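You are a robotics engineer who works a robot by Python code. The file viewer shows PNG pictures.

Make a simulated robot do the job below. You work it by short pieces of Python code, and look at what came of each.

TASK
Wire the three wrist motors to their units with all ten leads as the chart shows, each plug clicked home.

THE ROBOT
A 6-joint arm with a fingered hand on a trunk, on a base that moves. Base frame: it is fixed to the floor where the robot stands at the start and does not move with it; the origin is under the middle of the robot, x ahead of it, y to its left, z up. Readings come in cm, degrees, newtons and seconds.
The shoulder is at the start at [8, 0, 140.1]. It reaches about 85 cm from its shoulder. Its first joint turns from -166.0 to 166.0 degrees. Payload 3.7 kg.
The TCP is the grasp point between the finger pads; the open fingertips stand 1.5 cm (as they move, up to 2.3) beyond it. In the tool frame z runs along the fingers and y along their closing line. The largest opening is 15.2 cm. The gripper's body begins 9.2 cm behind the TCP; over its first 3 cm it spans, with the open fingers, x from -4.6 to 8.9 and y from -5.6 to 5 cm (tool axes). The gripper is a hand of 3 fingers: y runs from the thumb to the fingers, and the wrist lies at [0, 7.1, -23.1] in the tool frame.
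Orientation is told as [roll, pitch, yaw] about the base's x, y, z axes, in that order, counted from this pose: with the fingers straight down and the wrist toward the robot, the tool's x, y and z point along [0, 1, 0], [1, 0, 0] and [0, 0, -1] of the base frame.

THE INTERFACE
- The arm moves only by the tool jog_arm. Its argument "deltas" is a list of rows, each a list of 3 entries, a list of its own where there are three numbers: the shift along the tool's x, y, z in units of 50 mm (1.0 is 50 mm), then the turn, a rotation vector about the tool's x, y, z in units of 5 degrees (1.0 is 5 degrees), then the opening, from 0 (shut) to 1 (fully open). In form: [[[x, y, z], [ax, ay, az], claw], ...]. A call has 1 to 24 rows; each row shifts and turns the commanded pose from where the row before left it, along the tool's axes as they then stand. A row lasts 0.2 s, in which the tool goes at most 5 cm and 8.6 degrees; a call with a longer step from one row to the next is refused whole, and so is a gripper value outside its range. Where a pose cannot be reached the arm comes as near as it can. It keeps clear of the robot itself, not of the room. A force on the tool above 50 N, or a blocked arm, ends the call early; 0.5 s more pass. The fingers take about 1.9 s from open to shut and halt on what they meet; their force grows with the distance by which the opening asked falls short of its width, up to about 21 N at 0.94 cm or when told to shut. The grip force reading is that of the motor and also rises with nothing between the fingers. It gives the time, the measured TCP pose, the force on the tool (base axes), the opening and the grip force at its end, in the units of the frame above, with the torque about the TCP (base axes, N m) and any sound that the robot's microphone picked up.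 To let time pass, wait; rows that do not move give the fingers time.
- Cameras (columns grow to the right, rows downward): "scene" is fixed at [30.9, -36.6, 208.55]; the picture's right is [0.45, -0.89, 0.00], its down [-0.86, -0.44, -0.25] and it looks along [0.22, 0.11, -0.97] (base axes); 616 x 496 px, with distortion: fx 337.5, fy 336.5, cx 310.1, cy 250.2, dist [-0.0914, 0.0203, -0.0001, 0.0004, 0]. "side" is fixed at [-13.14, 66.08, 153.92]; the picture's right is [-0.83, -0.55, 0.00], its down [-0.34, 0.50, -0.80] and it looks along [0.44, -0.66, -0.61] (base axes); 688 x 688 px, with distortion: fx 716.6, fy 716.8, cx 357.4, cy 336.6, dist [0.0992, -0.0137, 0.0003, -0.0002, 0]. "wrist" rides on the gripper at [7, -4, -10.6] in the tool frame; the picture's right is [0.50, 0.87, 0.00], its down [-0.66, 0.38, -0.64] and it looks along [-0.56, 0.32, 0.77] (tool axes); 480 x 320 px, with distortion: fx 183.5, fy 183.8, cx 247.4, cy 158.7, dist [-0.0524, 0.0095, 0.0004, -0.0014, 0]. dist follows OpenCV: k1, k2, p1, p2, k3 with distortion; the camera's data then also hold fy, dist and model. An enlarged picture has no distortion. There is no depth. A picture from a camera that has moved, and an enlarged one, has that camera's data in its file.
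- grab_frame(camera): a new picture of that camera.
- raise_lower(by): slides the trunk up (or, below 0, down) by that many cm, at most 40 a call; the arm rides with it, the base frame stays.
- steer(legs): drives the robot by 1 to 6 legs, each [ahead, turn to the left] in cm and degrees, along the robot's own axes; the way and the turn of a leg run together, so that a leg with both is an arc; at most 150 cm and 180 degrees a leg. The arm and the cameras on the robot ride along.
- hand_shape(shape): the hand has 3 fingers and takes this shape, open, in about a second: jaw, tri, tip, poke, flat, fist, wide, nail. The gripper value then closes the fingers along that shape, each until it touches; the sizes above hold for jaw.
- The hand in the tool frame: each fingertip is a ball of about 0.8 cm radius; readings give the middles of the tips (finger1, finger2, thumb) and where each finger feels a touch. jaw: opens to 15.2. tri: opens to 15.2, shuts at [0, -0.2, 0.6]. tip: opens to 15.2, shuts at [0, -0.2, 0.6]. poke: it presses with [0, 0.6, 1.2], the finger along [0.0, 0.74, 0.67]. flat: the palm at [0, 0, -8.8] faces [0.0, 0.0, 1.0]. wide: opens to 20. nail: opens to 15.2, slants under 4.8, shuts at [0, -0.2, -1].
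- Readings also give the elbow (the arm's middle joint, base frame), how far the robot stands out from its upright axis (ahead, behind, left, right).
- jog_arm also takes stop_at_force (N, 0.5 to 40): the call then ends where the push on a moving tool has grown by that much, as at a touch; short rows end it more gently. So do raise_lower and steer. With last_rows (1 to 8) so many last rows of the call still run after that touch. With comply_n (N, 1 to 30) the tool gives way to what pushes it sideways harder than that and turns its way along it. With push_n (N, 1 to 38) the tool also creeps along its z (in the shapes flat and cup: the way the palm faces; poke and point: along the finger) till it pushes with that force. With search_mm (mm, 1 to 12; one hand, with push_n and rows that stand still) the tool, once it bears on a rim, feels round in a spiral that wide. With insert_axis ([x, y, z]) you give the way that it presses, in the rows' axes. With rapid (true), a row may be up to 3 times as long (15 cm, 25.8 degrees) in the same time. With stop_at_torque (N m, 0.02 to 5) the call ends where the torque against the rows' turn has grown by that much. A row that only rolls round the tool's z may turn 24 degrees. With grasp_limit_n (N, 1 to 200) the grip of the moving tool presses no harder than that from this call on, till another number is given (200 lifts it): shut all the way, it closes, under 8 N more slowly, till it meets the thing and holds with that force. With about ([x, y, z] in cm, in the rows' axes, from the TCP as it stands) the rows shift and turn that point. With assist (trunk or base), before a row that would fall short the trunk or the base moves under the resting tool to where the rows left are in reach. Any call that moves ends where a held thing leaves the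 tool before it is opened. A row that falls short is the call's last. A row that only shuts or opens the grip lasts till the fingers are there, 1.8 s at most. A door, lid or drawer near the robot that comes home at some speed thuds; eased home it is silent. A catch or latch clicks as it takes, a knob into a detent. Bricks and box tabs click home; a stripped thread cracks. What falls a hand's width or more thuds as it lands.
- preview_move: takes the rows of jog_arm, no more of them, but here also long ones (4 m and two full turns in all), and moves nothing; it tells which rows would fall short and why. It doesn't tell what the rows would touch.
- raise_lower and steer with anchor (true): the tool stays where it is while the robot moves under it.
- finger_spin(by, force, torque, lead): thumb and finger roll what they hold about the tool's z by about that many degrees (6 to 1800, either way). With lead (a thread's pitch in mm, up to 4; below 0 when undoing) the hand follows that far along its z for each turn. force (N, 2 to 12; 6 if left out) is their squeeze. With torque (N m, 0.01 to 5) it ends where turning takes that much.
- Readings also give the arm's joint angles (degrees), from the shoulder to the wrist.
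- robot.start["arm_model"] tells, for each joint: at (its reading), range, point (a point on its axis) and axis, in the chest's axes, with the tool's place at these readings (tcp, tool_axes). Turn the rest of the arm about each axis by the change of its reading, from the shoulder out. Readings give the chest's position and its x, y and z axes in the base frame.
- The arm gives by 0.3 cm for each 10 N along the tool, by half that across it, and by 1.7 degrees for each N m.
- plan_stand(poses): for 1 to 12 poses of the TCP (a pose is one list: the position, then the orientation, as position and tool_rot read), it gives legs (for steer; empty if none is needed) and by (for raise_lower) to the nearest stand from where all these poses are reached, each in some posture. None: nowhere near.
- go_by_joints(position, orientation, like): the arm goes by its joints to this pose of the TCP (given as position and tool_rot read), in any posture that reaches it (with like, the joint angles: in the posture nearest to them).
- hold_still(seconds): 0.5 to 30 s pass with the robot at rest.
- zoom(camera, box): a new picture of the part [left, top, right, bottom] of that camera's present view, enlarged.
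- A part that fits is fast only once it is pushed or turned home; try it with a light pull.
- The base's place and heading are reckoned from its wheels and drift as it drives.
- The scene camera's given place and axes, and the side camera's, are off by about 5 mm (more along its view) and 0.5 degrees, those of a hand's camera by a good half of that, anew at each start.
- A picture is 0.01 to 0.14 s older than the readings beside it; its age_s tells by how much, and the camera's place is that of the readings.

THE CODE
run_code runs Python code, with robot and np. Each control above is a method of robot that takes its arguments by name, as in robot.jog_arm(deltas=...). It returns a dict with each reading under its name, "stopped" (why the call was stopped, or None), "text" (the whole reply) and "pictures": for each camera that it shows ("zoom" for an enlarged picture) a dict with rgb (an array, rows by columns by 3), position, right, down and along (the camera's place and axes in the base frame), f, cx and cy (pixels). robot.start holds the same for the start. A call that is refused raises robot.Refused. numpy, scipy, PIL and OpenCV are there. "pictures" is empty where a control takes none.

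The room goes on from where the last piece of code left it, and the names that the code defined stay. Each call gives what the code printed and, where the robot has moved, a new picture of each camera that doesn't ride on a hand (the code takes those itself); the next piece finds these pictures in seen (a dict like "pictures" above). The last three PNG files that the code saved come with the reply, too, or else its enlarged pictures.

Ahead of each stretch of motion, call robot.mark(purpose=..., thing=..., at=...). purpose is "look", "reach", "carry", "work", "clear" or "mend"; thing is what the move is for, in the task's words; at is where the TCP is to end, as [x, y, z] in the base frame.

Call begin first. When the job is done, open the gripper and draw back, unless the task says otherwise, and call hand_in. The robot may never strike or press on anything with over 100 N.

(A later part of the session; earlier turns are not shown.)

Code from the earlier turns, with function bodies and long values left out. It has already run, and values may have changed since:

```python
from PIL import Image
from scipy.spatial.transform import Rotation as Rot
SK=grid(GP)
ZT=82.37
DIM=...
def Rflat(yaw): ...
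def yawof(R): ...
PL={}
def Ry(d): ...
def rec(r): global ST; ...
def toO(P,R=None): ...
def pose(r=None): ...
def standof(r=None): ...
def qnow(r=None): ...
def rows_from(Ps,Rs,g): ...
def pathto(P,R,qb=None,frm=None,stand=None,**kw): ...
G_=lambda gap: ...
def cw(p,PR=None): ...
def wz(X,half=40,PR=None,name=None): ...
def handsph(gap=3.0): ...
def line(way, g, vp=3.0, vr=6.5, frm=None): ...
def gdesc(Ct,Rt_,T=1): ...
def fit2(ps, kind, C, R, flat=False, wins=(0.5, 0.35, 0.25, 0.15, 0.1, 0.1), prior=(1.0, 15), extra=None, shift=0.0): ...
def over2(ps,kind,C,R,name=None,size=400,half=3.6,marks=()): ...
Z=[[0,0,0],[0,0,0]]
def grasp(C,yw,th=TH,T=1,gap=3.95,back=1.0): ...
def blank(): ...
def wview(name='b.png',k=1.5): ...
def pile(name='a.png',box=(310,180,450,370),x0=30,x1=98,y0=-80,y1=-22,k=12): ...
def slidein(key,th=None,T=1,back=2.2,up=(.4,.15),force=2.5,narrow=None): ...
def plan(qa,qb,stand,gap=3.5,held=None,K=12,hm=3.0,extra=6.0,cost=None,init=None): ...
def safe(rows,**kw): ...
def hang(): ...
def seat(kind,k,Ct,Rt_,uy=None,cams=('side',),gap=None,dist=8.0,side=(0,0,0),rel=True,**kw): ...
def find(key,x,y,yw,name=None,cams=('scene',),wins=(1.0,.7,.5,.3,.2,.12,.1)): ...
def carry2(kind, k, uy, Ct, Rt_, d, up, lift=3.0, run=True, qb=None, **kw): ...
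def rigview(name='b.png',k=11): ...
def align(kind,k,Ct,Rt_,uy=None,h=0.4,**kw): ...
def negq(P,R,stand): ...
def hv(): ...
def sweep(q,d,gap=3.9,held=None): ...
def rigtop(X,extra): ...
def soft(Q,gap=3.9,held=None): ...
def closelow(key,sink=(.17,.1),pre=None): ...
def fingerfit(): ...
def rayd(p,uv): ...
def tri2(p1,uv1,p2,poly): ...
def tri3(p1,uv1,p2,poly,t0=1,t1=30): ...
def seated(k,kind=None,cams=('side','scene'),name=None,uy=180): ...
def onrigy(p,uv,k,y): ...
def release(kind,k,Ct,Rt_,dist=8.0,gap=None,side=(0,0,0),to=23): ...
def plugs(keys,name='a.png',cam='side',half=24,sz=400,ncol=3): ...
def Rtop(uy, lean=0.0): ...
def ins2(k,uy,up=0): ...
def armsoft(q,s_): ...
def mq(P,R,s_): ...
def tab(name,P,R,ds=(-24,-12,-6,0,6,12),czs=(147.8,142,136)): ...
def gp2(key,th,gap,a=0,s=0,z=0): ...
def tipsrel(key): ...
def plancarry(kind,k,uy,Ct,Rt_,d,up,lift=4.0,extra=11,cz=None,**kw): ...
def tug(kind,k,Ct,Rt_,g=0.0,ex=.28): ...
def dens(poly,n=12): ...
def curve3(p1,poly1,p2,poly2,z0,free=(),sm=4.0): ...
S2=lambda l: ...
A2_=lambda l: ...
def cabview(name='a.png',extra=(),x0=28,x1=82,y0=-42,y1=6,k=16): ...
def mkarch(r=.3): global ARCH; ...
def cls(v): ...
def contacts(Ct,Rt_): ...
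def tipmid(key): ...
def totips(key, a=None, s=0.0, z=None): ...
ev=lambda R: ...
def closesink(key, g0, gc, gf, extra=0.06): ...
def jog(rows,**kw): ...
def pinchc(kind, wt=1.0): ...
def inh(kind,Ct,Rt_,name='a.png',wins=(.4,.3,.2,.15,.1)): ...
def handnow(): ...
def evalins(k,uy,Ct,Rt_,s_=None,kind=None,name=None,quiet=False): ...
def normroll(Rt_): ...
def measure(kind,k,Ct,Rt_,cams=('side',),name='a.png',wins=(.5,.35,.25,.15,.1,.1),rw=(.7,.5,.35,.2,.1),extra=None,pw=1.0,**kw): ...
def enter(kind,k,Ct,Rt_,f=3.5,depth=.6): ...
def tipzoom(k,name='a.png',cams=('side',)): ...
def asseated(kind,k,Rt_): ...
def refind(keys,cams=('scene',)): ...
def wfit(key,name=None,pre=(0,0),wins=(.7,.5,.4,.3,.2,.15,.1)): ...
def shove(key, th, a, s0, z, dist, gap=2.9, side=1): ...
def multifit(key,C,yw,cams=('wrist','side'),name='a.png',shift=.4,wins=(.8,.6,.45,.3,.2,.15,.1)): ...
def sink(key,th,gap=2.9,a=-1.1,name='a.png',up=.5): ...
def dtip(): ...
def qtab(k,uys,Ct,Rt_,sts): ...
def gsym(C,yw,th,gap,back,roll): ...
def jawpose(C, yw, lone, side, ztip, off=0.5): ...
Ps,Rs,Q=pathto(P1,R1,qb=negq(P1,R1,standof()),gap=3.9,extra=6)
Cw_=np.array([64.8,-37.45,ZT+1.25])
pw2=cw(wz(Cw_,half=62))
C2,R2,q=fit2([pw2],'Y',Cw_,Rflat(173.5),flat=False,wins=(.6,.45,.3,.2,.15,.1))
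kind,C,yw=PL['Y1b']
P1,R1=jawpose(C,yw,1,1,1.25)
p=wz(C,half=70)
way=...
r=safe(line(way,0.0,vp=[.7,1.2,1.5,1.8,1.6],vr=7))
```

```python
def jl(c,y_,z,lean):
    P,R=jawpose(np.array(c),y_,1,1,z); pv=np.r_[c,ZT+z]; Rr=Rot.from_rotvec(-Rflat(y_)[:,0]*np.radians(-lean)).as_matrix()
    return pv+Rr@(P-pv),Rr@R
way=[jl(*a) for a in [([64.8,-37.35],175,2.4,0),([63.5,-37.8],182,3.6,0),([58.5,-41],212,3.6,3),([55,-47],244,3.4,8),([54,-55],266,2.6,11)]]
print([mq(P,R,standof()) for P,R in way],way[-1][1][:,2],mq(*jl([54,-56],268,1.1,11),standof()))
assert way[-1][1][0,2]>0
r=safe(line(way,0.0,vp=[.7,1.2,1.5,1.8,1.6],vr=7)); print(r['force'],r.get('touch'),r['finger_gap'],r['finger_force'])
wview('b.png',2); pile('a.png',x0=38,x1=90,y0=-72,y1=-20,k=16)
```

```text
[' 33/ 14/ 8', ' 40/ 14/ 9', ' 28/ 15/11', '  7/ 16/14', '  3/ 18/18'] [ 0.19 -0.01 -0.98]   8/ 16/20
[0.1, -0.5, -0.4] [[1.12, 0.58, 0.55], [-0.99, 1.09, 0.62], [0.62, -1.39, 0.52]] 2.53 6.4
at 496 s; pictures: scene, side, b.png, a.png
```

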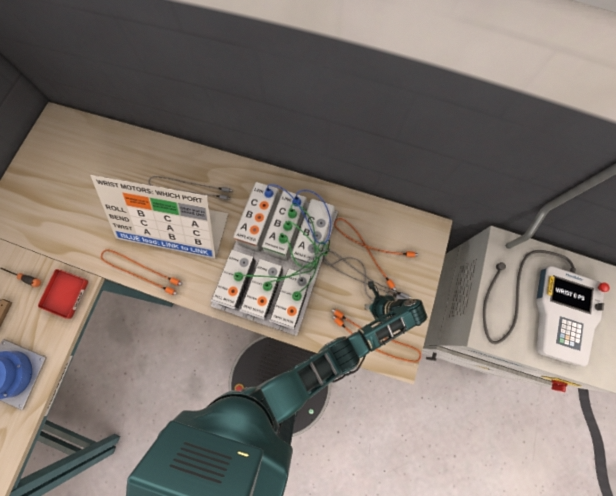

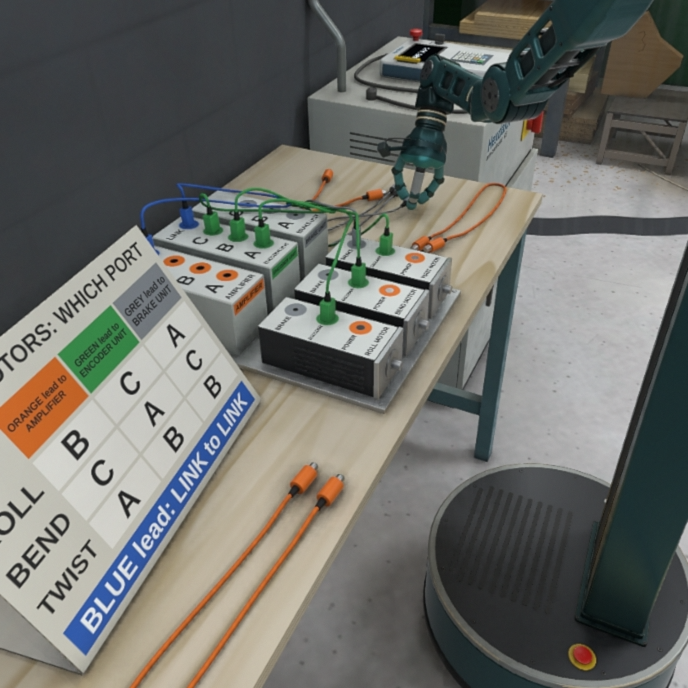

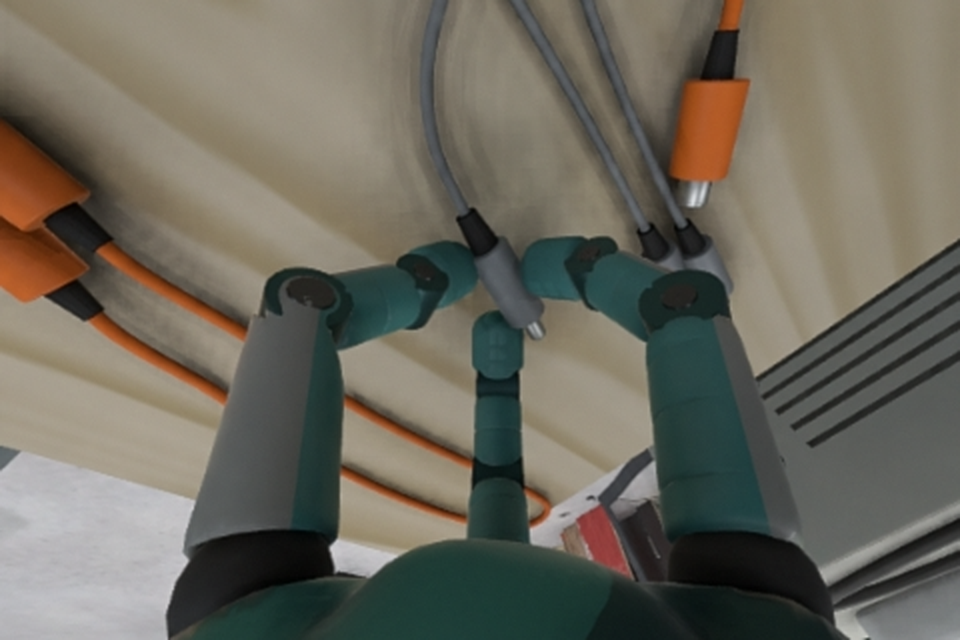

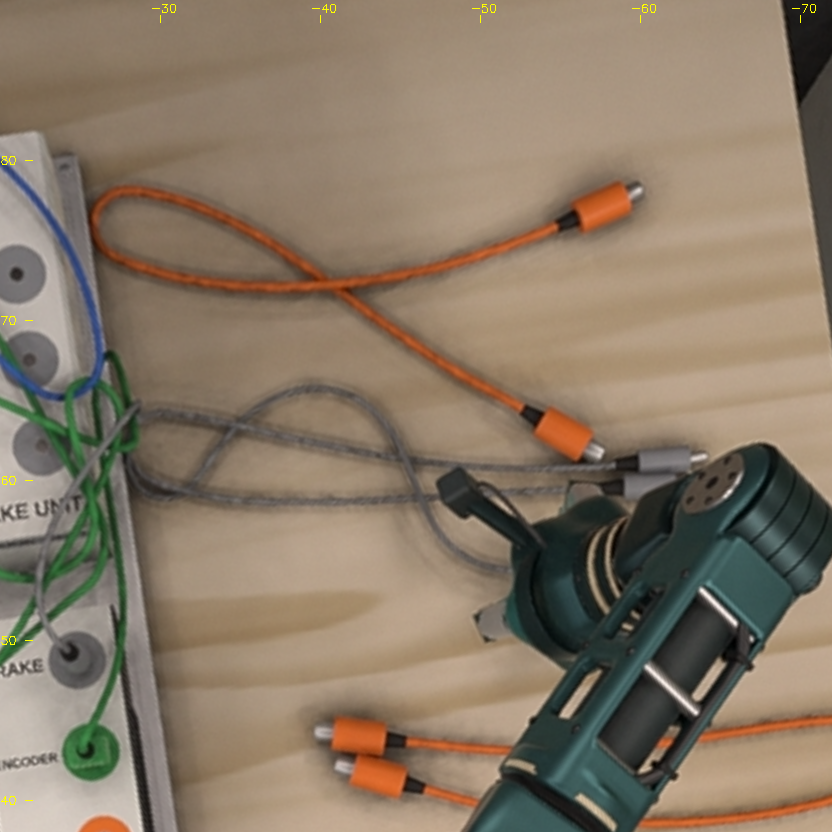

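```python
for ln in (11,14,17): print(ln,[mq(*jl([53.5,-61],y_,1.1,ln),standof()) for y_ in (256,262,268)])
```

```text
11 ['  5/ 13/24', '    --    ', '    --    ']
14 [' 14/ 13/22', ' 11/ 13/24', '    --    ']
17 [' 13/ 13/21', ' 13/ 13/22', ' 13/ 13/23']
at 496 s; pictures: none, as the robot has not moved
```

```python
Pd,Rd=jl([53.5,-60.5],264,1.75,15.5); print(mq(Pd,Rd,standof()))
robot.mark(purpose='mend',thing='grey lead',at=toO(Pd-[0,0,.5]).tolist())
r=safe(line([(Pd,Rd)],0.0,vp=1.3))
r=jog(line([(Pd-[0,0,.9],Rd)],0.0,vp=.2),stop_at_force=2.0); P_,R_=pose(); print((P_+np.array(ST['fingertips'])@R_.T)[:,2]-ZT,r['force'])
r=jog(line([(P_+[0,0,.12],R_),(P_+[0,0,.3],R_),(P_+[0,0,.5],R_),(P_+[0,0,3.5],R_)],[G_(2.8),G_(3.2),G_(3.7),G_(3.7)],vp=[1,1,1,1.5]))
PL['Y1b']=('Y',np.array([53.5,-60.5,ZT+.775]),258.)
wfit('Y1b','a.png',wins=(1.2,.9,.7,.5,.3,.2,.15,.1)); print(PL['Y1b']); wview('b.png',2)
```

```text
11/ 14/22
STOPPED: stopped in row 6: the force on the tool changed by as much as was aske
[1.7  0.98 1.  ] [0.0, -0.3, 1.1]
Y1b moved [ 0.49 -0.34  0.  ] yaw 258.0 -> -120.9 (0.021, 136, 145, [145], [])
('Y', array([ 53.99, -60.84,  83.15]), -120.94339722534646)
at 501 s; pictures: scene, side, a.png, b.png
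```

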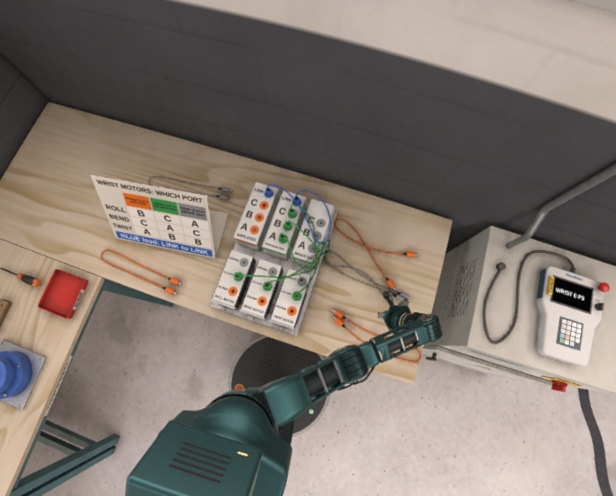

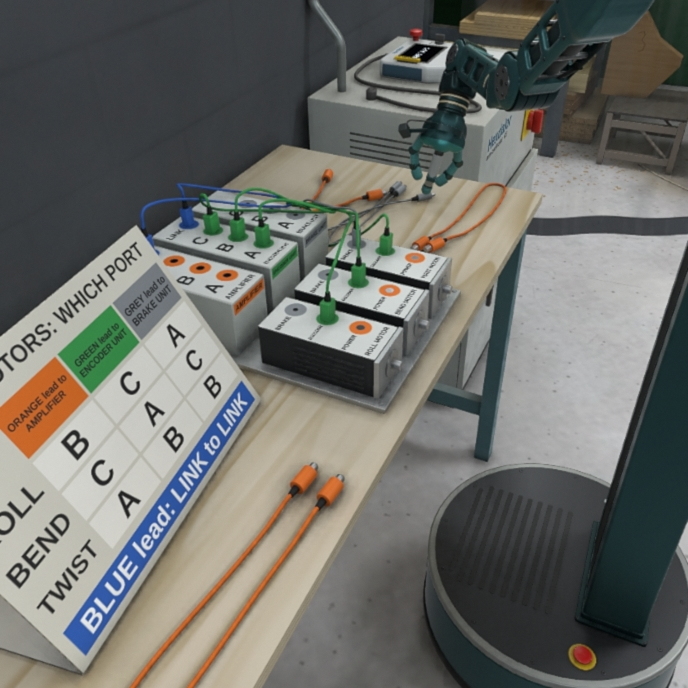

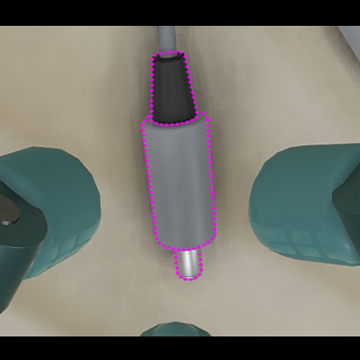

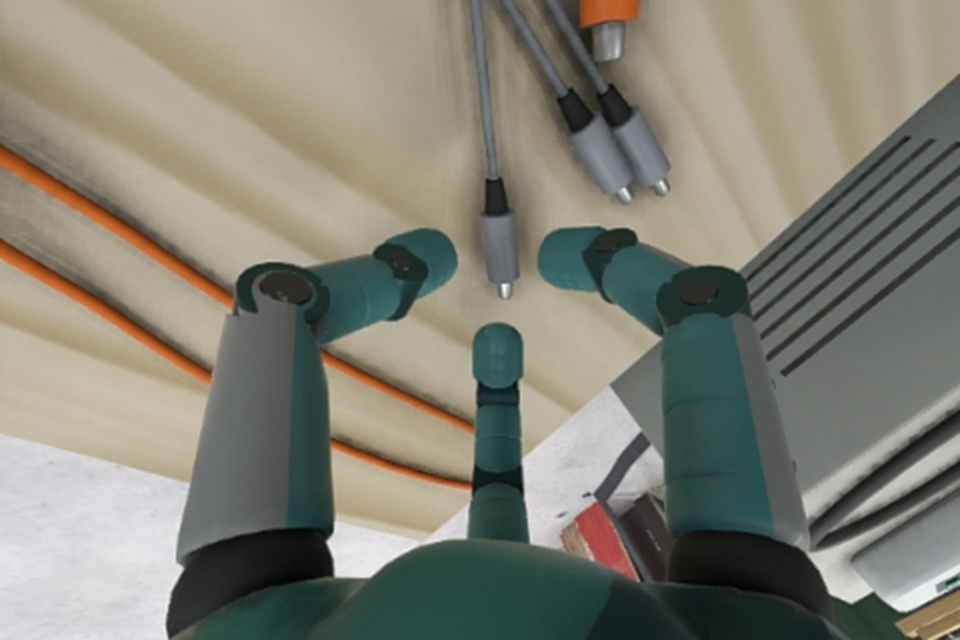

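```python
for key in ('Y2a','Y2b'): wfit(key,'a.png' if key=='Y2a' else 'b.png',pre=(.4,0),wins=(.6,.45,.3,.2,.15,.1)); print(PL[key])
def plugsph(key):
    kind,C,yw=PL[key]; D=DIM[kind]; a=Rflat(yw)[:,0]
    return np.array([np.r_[C+a*t,D['W']/2] for t in np.linspace(-D['L']/2+.3,D['L']/2-.3,5)]+[np.r_[C-a*(D['L']/2+.7),.5],np.r_[C+a*(D['L']/2+.7),D['w']/2]])
def plugclr(P,R,gap,keys):
    H=handsph(gap); X=P+H[:,:3]@R.T; o={}
    for k in keys:
        S=plugsph(k); D=np.linalg.norm(X[:,None]-S[None,:,:3],axis=2)-H[:,3:]-S[None,:,3]; o[k]=(round(D.min(),2),int(D.min(1).argmin()))
    return o,(X[:,2]-ZT-H[:,3]).round(2)[[6,7,8,12,13,14]]
for th in (44,47,50):
  for gap in (2.9,2.4,2.0):
    P,R=gp2('Y1b',th,gap,0,0,-.22); print(th,gap,mq(P,R,standof()),plugclr(P,R,gap,['Y2a','Y2b']))
```

```text
Y2a moved [-0.17  0.12  0.  ] yaw -86.3 -> -86.8 (0.021, 130, 147, [147], [])
('Y', array([ 59.9 , -60.45,  83.15]), -86.78712602218243)
Y2b moved [-0.05  0.11  0.  ] yaw -84.6 -> -84.1 (0.022, 112, 146, [146], [])
('Y', array([ 61.53, -61.36,  83.15]), -84.0985888508429)
44 2.9   7/ 15/10 ({'Y2a': (np.float64(-0.56), 13), 'Y2b': (np.float64(0.79), 13)}, array([-0.19,  0.47,  1.64, -0.19,  0.47,  1.64]))
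44 2.4   7/ 15/10 ({'Y2a': (np.float64(-0.44), 13), 'Y2b': (np.float64(0.9), 14)}, array([-0.19,  0.47,  1.61, -0.19,  0.47,  1.61]))
44 2.0   6/ 15/10 ({'Y2a': (np.float64(-0.33), 13), 'Y2b': (np.float64(0.96), 14)}, array([-0.19,  0.46,  1.6 , -0.19,  0.46,  1.6 ]))
47 2.9   3/ 14/10 ({'Y2a': (np.float64(-0.64), 13), 'Y2b': (np.float64(0.66), 14)}, array([-0.19,  0.36,  1.45, -0.19,  0.36,  1.45]))
47 2.4   3/ 14/10 ({'Y2a': (np.float64(-0.52), 13), 'Y2b': (np.float64(0.74), 14)}, array([-0.19,  0.35,  1.43, -0.19,  0.35,  1.43]))
47 2.0   3/ 14/10 ({'Y2a': (np.float64(-0.4), 13), 'Y2b': (np.float64(0.8), 14)}, array([-0.19,  0.35,  1.41, -0.19,  0.35,  1.41]))
50 2.9     --     ({'Y2a': (np.float64(-0.72), 13), 'Y2b': (np.float64(0.5), 14)}, array([-0.2 ,  0.25,  1.27, -0.2 ,  0.25,  1.27]))
50 2.4     --     ({'Y2a': (np.float64(-0.58), 13), 'Y2b': (np.float64(0.58), 14)}, array([-0.2 ,  0.24,  1.24, -0.2 ,  0.24,  1.24]))
50 2.0     --     ({'Y2a': (np.float64(-0.46), 13), 'Y2b': (np.float64(0.65), 14)}, array([-0.2 ,  0.24,  1.23, -0.2 ,  0.24,  1.23]))
at 501 s; pictures: a.png, b.png
```

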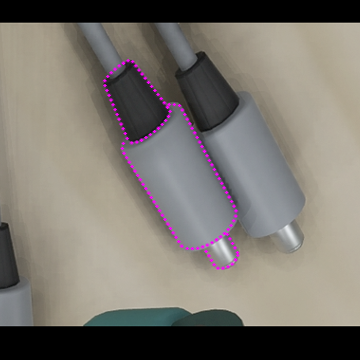

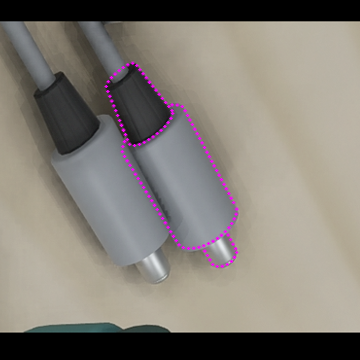

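```python
kind,C,yw=PL['Y1b']; th=48
P1,R1=grasp(C,yw+3,th,1,2.6,1.05); P1=P1+[0,0,1.7]; print(mq(P1,R1,standof()))
Ps,Rs,Q=pathto(P1,R1,qb=negq(P1,R1,standof()),gap=3.0,extra=6,hm=2.6)
print(min(min(v[0] for v in plugclr(P,R,3.0,['Y2a','Y2b','Y1b','O1b'])[0].values()) for P,R in zip(Ps,Rs)),soft(Q,3).min())
robot.mark(purpose='reach',thing='grey lead',at=toO(P1-[0,0,1.9]).tolist())
r=safe(rows_from(Ps,Rs,G_(2.6)))
wfit('Y1b','a.png',wins=(.6,.45,.3,.2,.15,.1)); print(tipsrel('Y1b')); wview('b.png',2)
```

```text
11/ 14/ 9
rows 19 len 5 arm clr 13.8 hand clr 1.6 margin 2.4 zmax 88 q [  52.   40.    0.   49.   25. -113.   24.] [ 25.  30.   0.  52. -35. -56. 161.]
0.81 9.288153024864155
Y1b moved [ 0.17 -0.08  0.  ] yaw -120.9 -> -121.1 (0.017, 73, 91, [91], [])
[[1.08, -0.08, 5.1], [-0.91, -1.89, 2.86], [-1.17, 1.73, 2.8]]
at 505 s; pictures: scene, side, a.png, b.png
```

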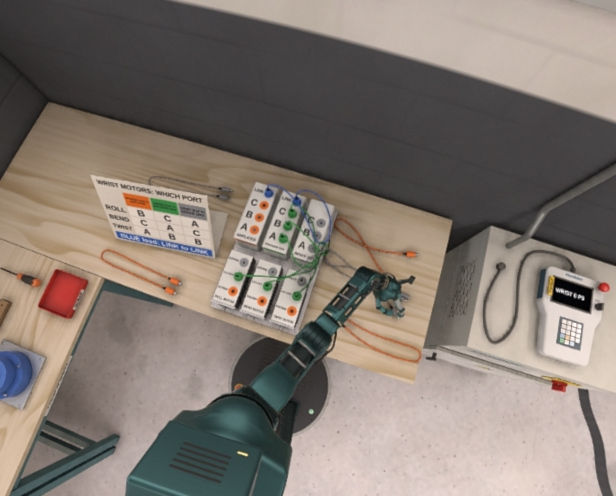

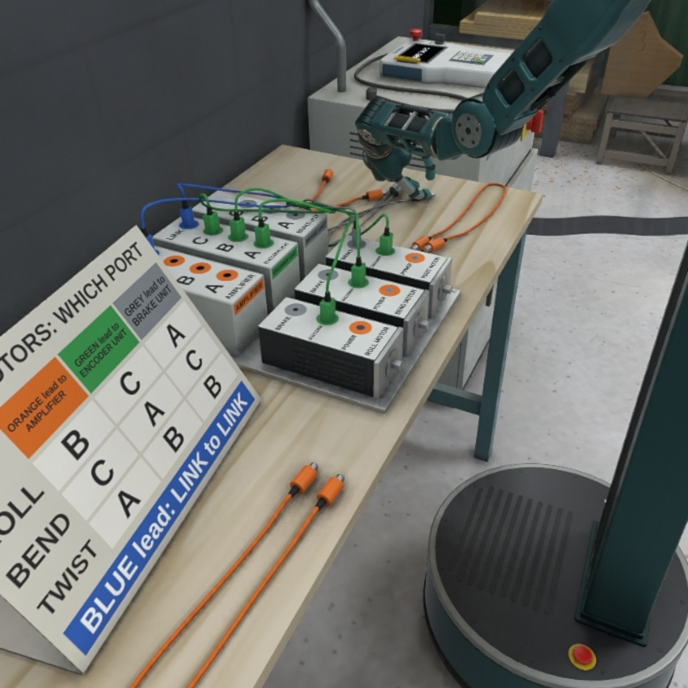

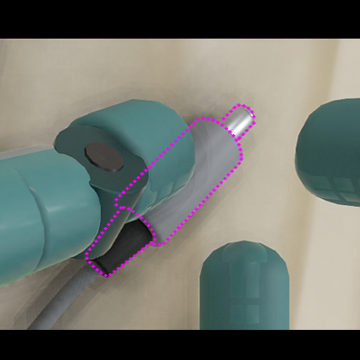

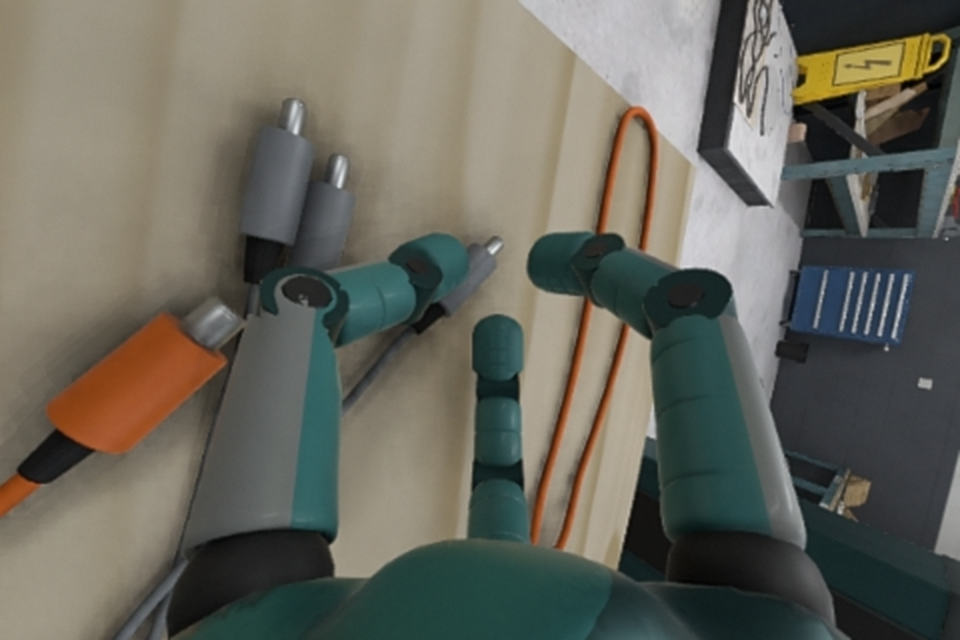

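```python
def narrowsink(key,th,dy=0.0,s=0.0,g1=2.6,g2=2.1,a=-1.0,f=3.0):
    kind,C,yw=PL[key]
    def gp(gap,z): P,R=grasp(C,yw+dy,th,1,gap,-a); return P+Rflat(yw)@np.array([0,s,z]),R
    r=jog(line([gp(g1,.6),gp(g1,.25)],G_(g1),vp=[.6,.35]),stop_at_force=2.5)
    if r['stopped']: print(tipsrel(key),r['force'],r.get('touch')); return
    r=jog(line([gp(g2,.15),gp(g2,-.75)],G_(g2),vp=[.3,.12]),stop_at_force=f); print(tipsrel(key),r['force'],r.get('touch'),r['finger_gap'],r['finger_force'],dtip())
narrowsink('Y1b',48,dy=1.0,s=-.05)
wfit('Y1b','a.png',wins=(.4,.3,.2,.15,.1)); print(tipsrel('Y1b')); wview('b.png',2)
```

```text
STOPPED: stopped in row 8: the force on the tool changed by as much as was aske
[[0.73, 0.09, 3.18], [-1.13, -1.69, 1.06], [-1.19, 1.63, 1.14]] [0.8, -0.6, 0.7] [None, None, [-0.54, -1.96, 1.65]] 2.12 0.1 3.32
Y1b moved [-0.05  0.1   0.  ] yaw -121.1 -> -121.1 (0.027, 82, 101, [101], [])
[[0.78, 0.18, 3.18], [-1.08, -1.6, 1.06], [-1.13, 1.73, 1.14]]
at 508 s; pictures: scene, side, a.png, b.png
```

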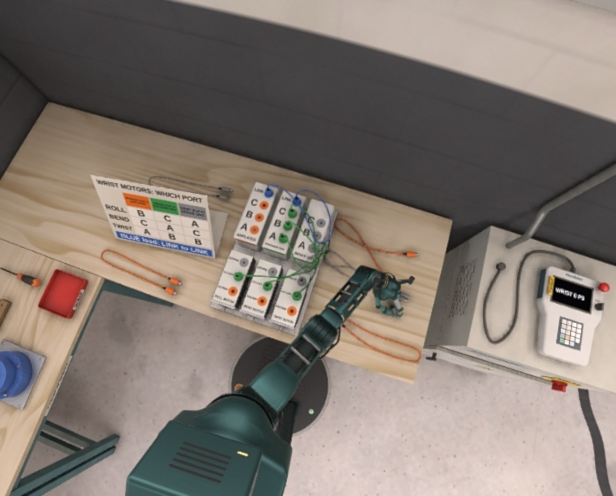

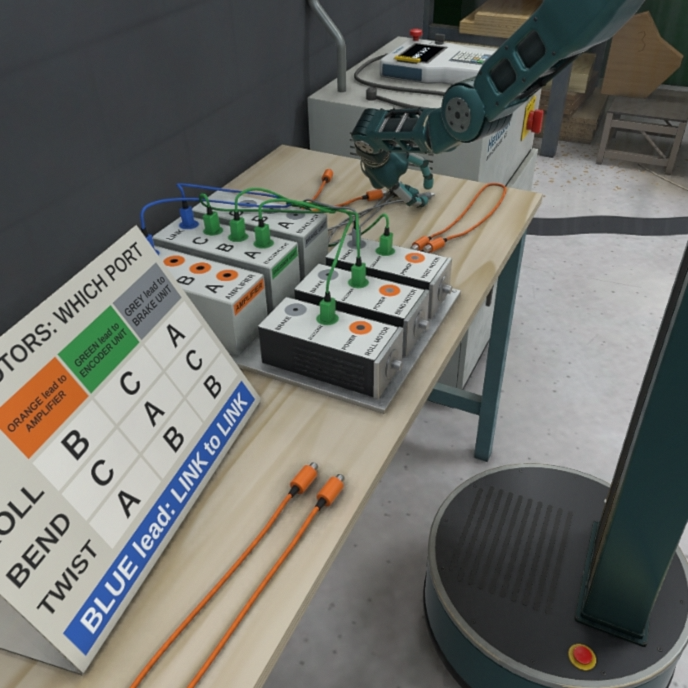

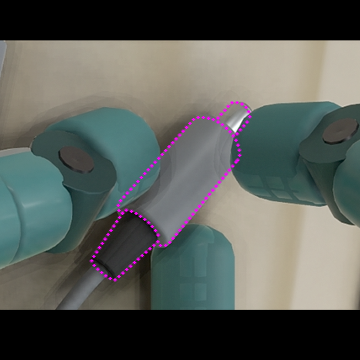

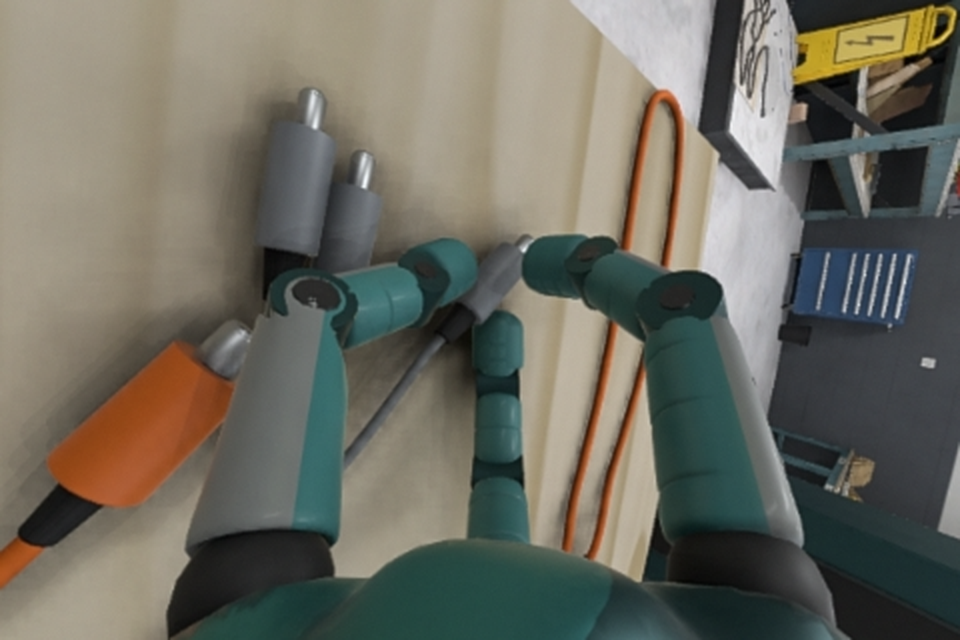

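```python
kind,C,yw=PL['Y1b']; P_,R_=pose(); tp=P_+np.array(ST['fingertips'])@R_.T; ax=Rflat(yw)[:,0]
Rr=Rot.from_rotvec(ax*np.radians(3.5)).as_matrix(); print((tp[2]+Rr@(tp[1]-tp[2])-tp[1]).round(2))
P1=tp[2]+Rr@(P_-tp[2])-[0,0,.2]; R1=Rr@R_; print(mq(P1,R1,standof()))
r=jog(line([(P1,R1)],G_(2.1),vp=.2,vr=2)+[Z+[G_(2.1)]]*2); print(tipsrel('Y1b'),r.get('mean force'),r.get('touch'),dtip())
blank()
```

```text
[ 0.01 -0.01 -0.2 ]
    --    
[[0.83, -0.02, 3.05], [-1.0, -1.51, 0.94], [-1.06, 1.67, 1.03]] [-1.38, 0.32, 4.48] [None, [-2.26, 0.79, 1.11], [-0.48, -2.13, 1.61]] 3.18
at 509 s; pictures: scene, side, a.png
```

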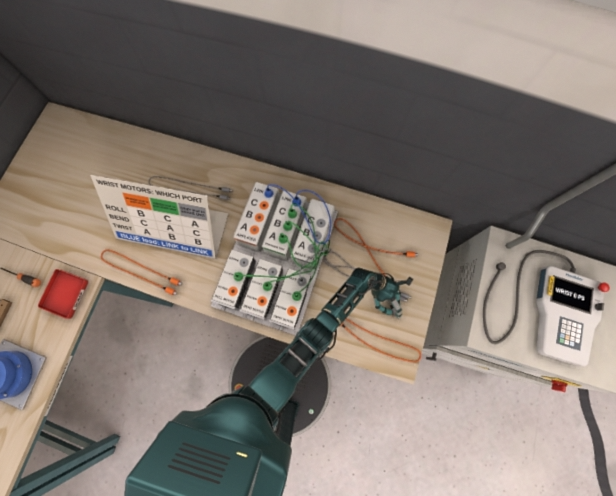

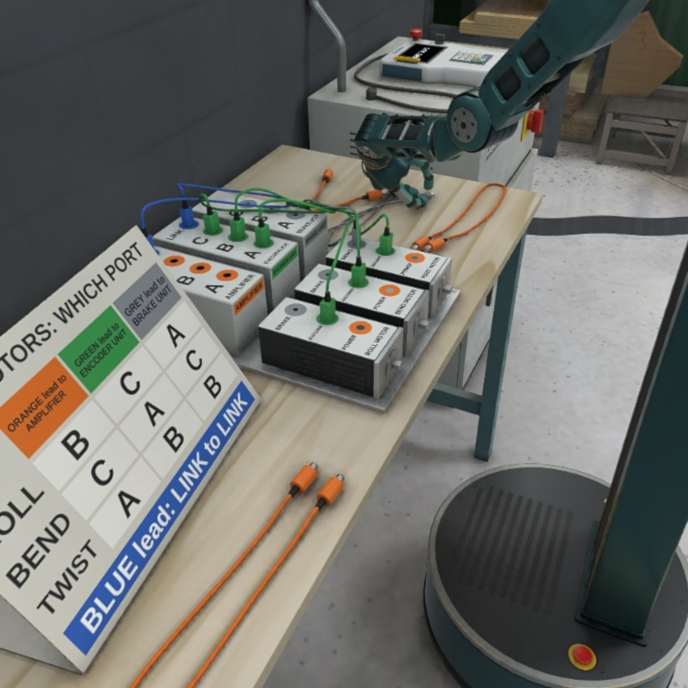

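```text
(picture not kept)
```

```python
dn=(R1.T@np.array([0,0,-.07])/5).tolist()
r=jog([[dn,[0,0,0],G_(1.4)]]+[Z+[G_(1.4)]]*4,grasp_limit_n=6.5); GRIP=G_(1.4)
print(tipsrel('Y1b'),r.get('mean force'),r.get('touch'),r['finger_gap'],r['finger_force'],dtip(),qnow())
blank()
```

```text
[[-0.24, 0.16, 2.36], [-1.12, -1.15, 0.71], [-1.21, 1.52, 1.03]] [0.34, 0.51, 2.64] [None, [-1.32, 0.28, 0.59], [-0.31, -1.16, 0.65]] 1.88 6.7 2.68 [ 24.7  32.4   0.   42.4 -41.9 -49.2 172.8]
at 511 s; pictures: scene, side, a.png
```

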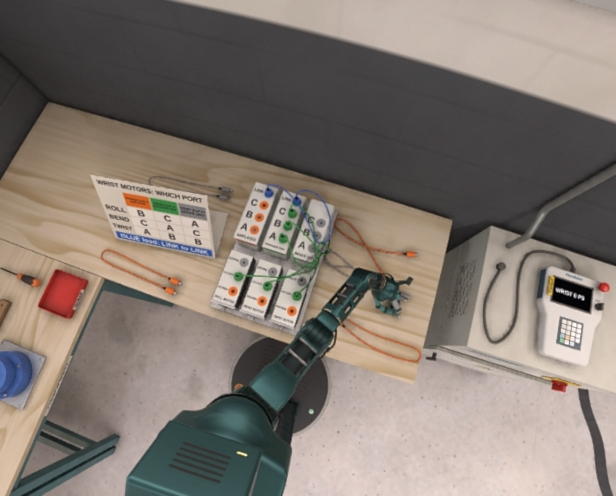

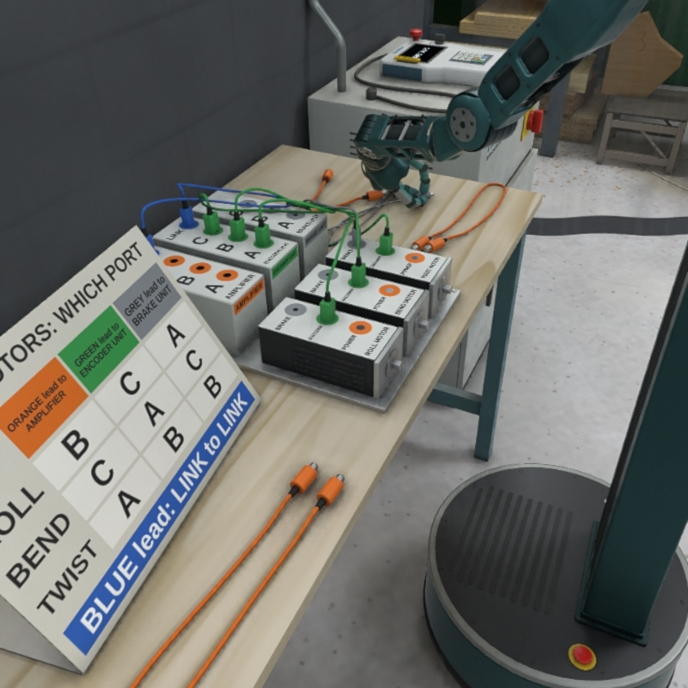

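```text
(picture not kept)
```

```python
P_,R_=pose(); kind,C,yw=PL['Y1b']; Ct=R_.T@(C+Rflat(yw)[:,1]*.15-P_); Rt_=R_.T@Rflat(yw)
robot.mark(purpose='carry',thing='grey lead',at=toO(SK['brkB']+[0,0,6]).tolist())
Rr=Rot.from_rotvec(-Rflat(yw)[:,0]*np.radians(3)).as_matrix()
r=jog(line([(P_+[0,0,1.7],Rr@R_)],0.0,vp=.85)); print(r['force'],r['finger_gap'],r['finger_force'],r.get('touch'),dtip(),qnow())
Ct,Rt_=inh('Y',Ct,Rt_,'a.png'); print(gdesc(Ct,Rt_)); 
PAD=3.5
pre,rows,Ps,Rs,Q=plancarry('Y','brkB',266,Ct,Rt_,0,7.0,lift=2.0,extra=8)
PAD=2.0
```

```text
[0.0, -0.3, -1.6] 1.81 3.0 [None, [-0.96, 0.19, 0.66], [-0.24, -1.19, 0.6]] 2.83 [ 25.1  33.1   0.   45.5 -37.3 -54.3 166.5]
in hand [-0.18 -0.14  1.44] (0.01, 95, 101, [101], []) theta 46.6 side 0.5 roll -8.1 tips(a,s,u) [[0.28, -0.24, 1.76], [-1.08, -1.43, 0.0], [-1.1, 1.37, 0.36]]
1.81 3.0 [None, ([-0.92, -0.69, 0.16], 13), ([-1.02, 0.87, 0.17], 11)]
theta 46.6 side 0.5 roll -0.4 tips(a,s,u) [[0.28, -0.0, 1.77], [-1.08, -1.42, 0.2], [-1.1, 1.41, 0.18]]
rows 16 len 42 arm clr 14.6 hand clr 3.3 margin 9.9 zmax 104 q [ 25.  32.   0.  53. -35. -59. 162.] [ 23.  37.   0.  71.  65. -78. 153.]
[[  0  55 -60  88  63 -59  98  25  32  53 -35 -59 162  10  14  10  14]
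 [  2  57 -57  89  65 -58 100  25  33  59 -23 -66 158  11  16  11  16]
 [  4  59 -53  91  67 -55 102  25  36  65  -8 -74 154  11  16  11  16]
 [  6  61 -49  94  68 -53 104  27  37  69   6 -80 152  12  14  12  14]
 [  8  62 -45  96  70 -51 106  28  38  71  20 -84 152  13  12  13  12]
 [ 10  64 -40  99  71 -48 107  29  39  73  34 -85 152  13  11  13  11]
 [ 12  64 -35 101  71 -44 109  29  39  73  47 -84 153  13   8  13   8]
 [ 14  65 -29 103  72 -38 109  26  38  72  59 -81 153  12   5  12   5]
 [ 16  65 -24 104  72 -34 109  23  37  71  65 -78 153  11   4  11   4]]
at 511 s; pictures: scene, side, a.png
```

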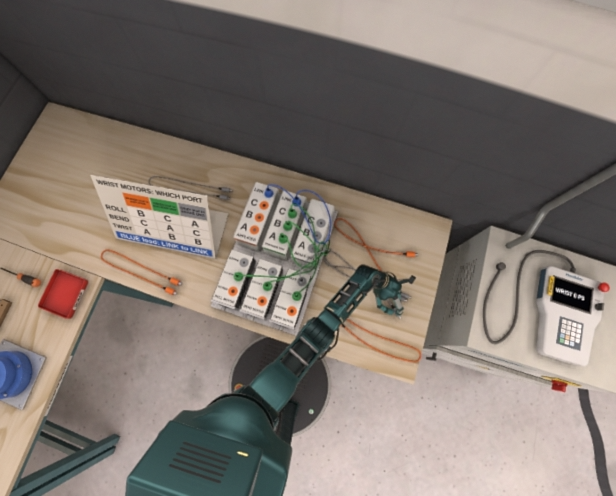

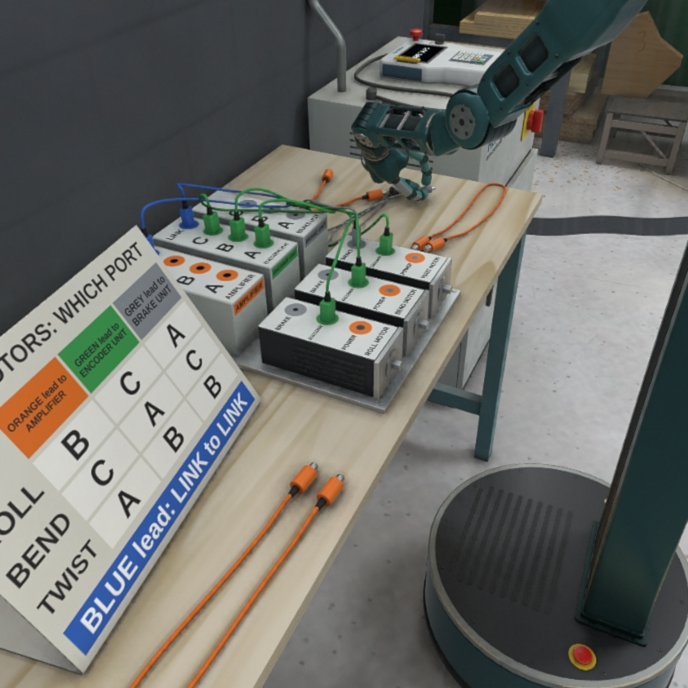

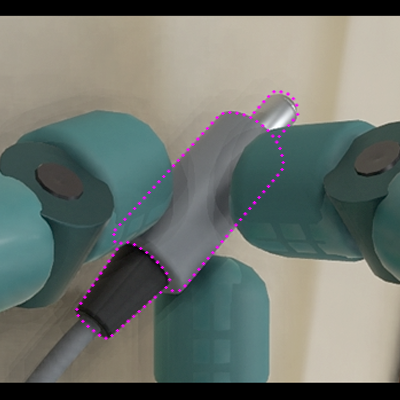

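```python
r=jog(pre+[Z+[0.0]],grasp_limit_n=8.5); print(r['force'],r['finger_gap'],r['finger_force'],r.get('touch'),dtip(),r['fingertips'])
Ct,Rt_=inh('Y',Ct,Rt_,'a.png'); print(gdesc(Ct,Rt_))
```

```text
[1.1, -0.4, -0.7] 1.53 2.6 [None, [-1.03, 0.23, 0.57], [-0.31, -1.11, 0.64]] 2.81 [[1.0, 0.61, 0.54], [-1.42, 0.83, 0.59], [-0.01, -1.6, 0.65]]
in hand [-0.21 -0.09  1.52] (0.01, 93, 98, [98], []) theta 46.3 side 0.7 roll -6.9 tips(a,s,u) [[0.25, -0.2, 1.68], [-1.07, -1.43, 0.05], [-1.05, 1.36, 0.35]]
1.53 2.6 [None, ([-1.06, -0.7, 0.25], 20), ([-1.06, 0.82, 0.19], 13)]
theta 46.3 side 0.7 roll -0.6 tips(a,s,u) [[0.25, -0.02, 1.69], [-1.07, -1.42, 0.2], [-1.05, 1.39, 0.2]]
at 512 s; pictures: scene, side, a.png
```

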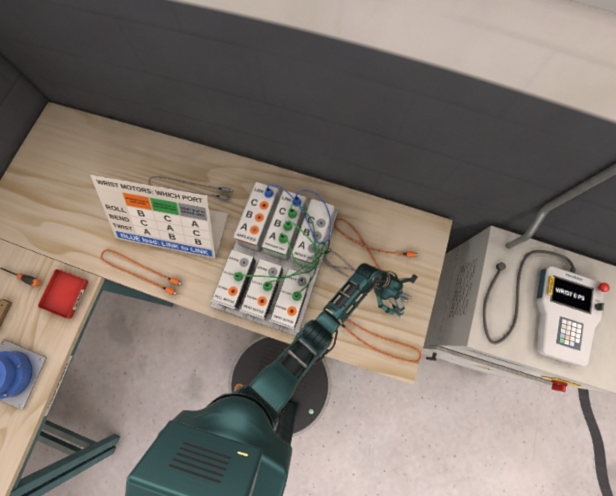

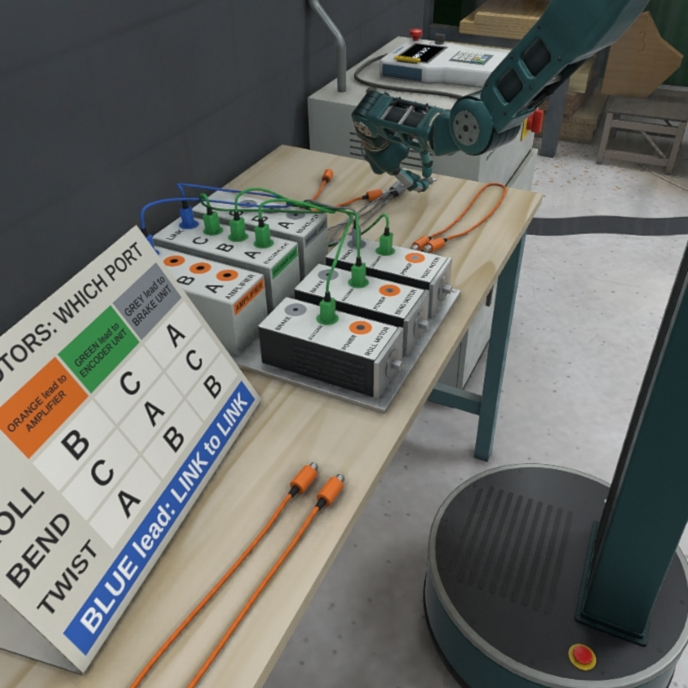

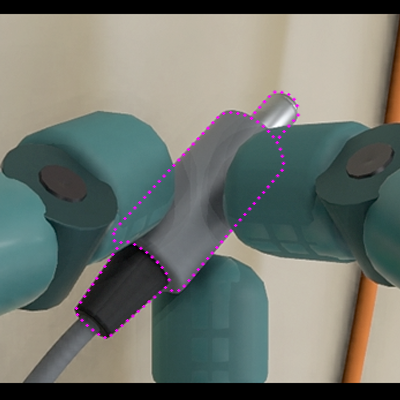

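```python
GRIP=G_(.95)
r=jog([Z+[0.0]]*4,grasp_limit_n=6.0); print(r['force'],r['finger_gap'],r['finger_force'],r.get('touch'),dtip(),r['fingertips'])
Ct,Rt_=inh('Y',Ct,Rt_,'a.png'); print(gdesc(Ct,Rt_))
```

```text
[0.3, -0.2, -0.1] 1.64 3.1 [None, [-1.17, 0.21, 0.64], [-0.32, -1.06, 0.55]] 2.81 [[1.14, 0.53, 0.35], [-1.42, 0.83, 0.59], [-0.01, -1.6, 0.65]]
in hand [-0.21 -0.09  1.53] (0.01, 97, 100, [100], []) theta 46.3 side 0.7 roll -3.4 tips(a,s,u) [[0.17, 0.03, 1.88], [-1.07, -1.42, 0.13], [-1.06, 1.38, 0.26]]
1.64 3.1 [None, ([-1.1, -0.75, 0.11], 8), ([-1.12, 0.77, 0.26], 19)]
theta 46.3 side 0.7 roll -0.7 tips(a,s,u) [[0.17, 0.12, 1.88], [-1.07, -1.42, 0.2], [-1.06, 1.39, 0.2]]
at 513 s; pictures: scene, side, a.png
```

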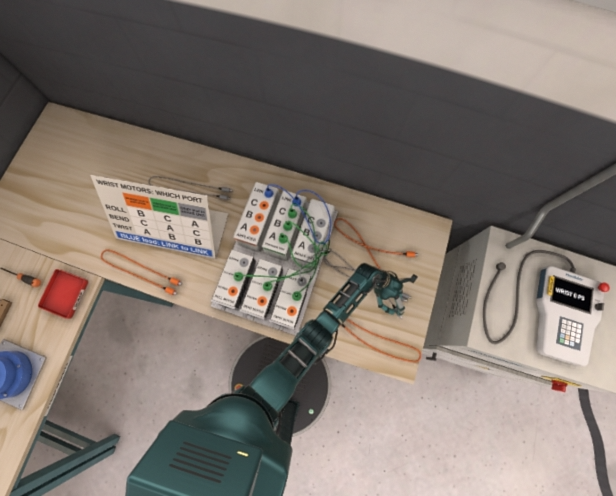

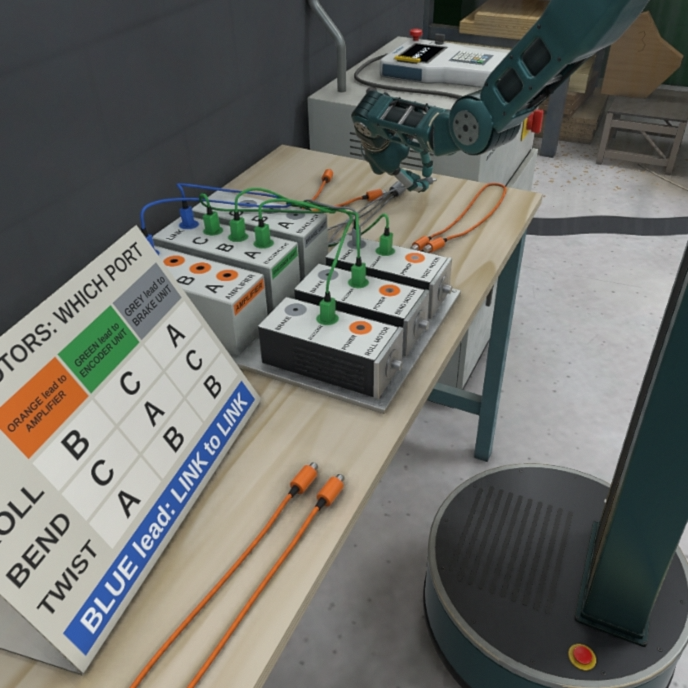

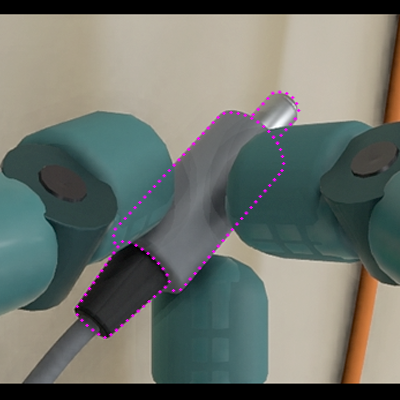

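```python
r=jog([Z+[0.0]]*3,grasp_limit_n=8.0); print(r['force'],r['finger_gap'],r['finger_force'],r.get('touch'),dtip(),r['fingertips'])
Ct,Rt_=inh('Y',Ct,Rt_,'a.png'); print(gdesc(Ct,Rt_))
```

```text
[0.4, -0.6, -0.2] 1.6 3.1 [None, [-1.03, 0.19, 0.64], [-0.3, -1.13, 0.59]] 2.81 [[1.04, 0.59, 0.46], [-1.42, 0.83, 0.59], [-0.01, -1.6, 0.65]]
in hand [-0.21 -0.09  1.53] (0.008, 95, 99, [99], []) theta 46.2 side 0.7 roll -6.7 tips(a,s,u) [[0.21, -0.17, 1.76], [-1.07, -1.43, 0.05], [-1.06, 1.36, 0.35]]
1.6 3.1 [None, ([-1.03, -0.67, 0.19], 16), ([-1.1, 0.84, 0.22], 15)]
theta 46.2 side 0.7 roll -0.6 tips(a,s,u) [[0.21, 0.02, 1.76], [-1.07, -1.42, 0.21], [-1.06, 1.39, 0.2]]
at 514 s; pictures: scene, side, a.png
```

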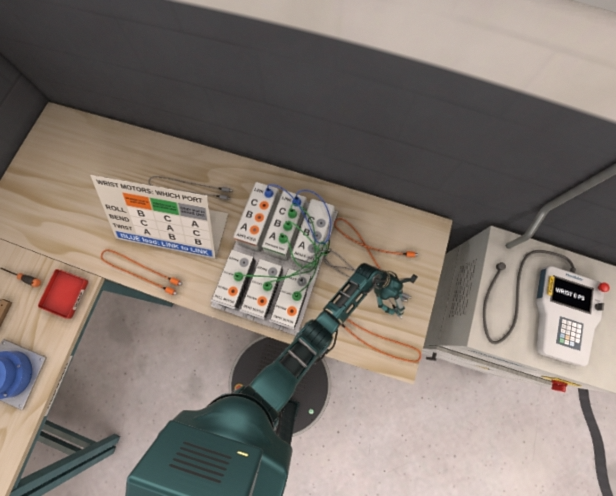

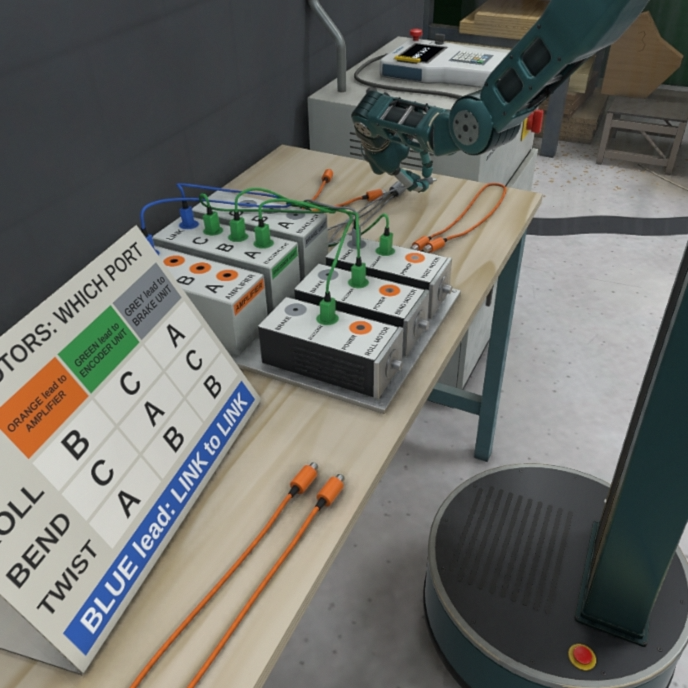

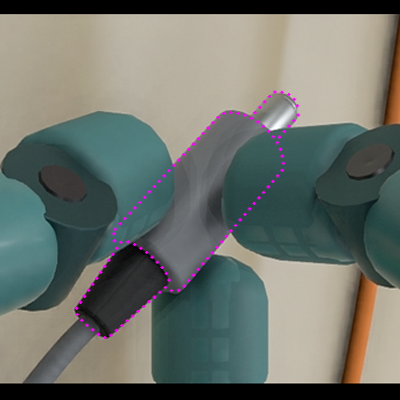

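```python
GRIP=G_(.3)
r=jog([Z+[0.0]]*5,grasp_limit_n=8.0); print(r['force'],r['finger_gap'],r['finger_force'],r.get('touch'),dtip(),r['fingertips']); print(r['text'][-400:])
Ct,Rt_=inh('Y',Ct,Rt_,'a.png'); print(gdesc(Ct,Rt_))
```

```text
[-0.7, 0.7, 0.0] 1.64 3.6 [None, [-1.11, 0.19, 0.65], [-0.3, -1.0, 0.52]] 2.81 [[1.04, 0.59, 0.46], [-1.42, 0.83, 0.59], [-0.01, -1.6, 0.65]]
]]
joint angles: [25.1, 31.3, 0.0, 53.4, -35.1, -59.1, 162.4]
elbow: [30.97, -38.04, 111.37]
joints allow a turn about the tool's z of: [0.0, -60.0]
trunk travel left (down, up): [-74.7, 9.3]
robot x, y, heading: [2.79, -34.14, 10.6]
stands out: [56.9, 26.8, 30.4, 37.5]
chest position: [2.93, -34.32, 138.61]
chest axes: [[0.9829, 0.1843, -0.0001], [-0.1843, 0.9829, 0.0001], [0.0001, -0.0001, 1.0]]
in hand [-0.2  -0.09  1.5 ] (0.009, 94, 100, [100], []) theta 46.2 side 0.3 roll -6.0 tips(a,s,u) [[0.22, -0.15, 1.73], [-1.07, -1.42, 0.05], [-1.04, 1.37, 0.31]]
1.64 3.6 [None, ([-1.06, -0.7, 0.12], 9), ([-1.09, 0.73, 0.29], 22)]
theta 46.2 side 0.3 roll -0.3 tips(a,s,u) [[0.22, 0.02, 1.74], [-1.07, -1.41, 0.19], [-1.04, 1.4, 0.17]]
at 515 s; pictures: scene, side, a.png
```

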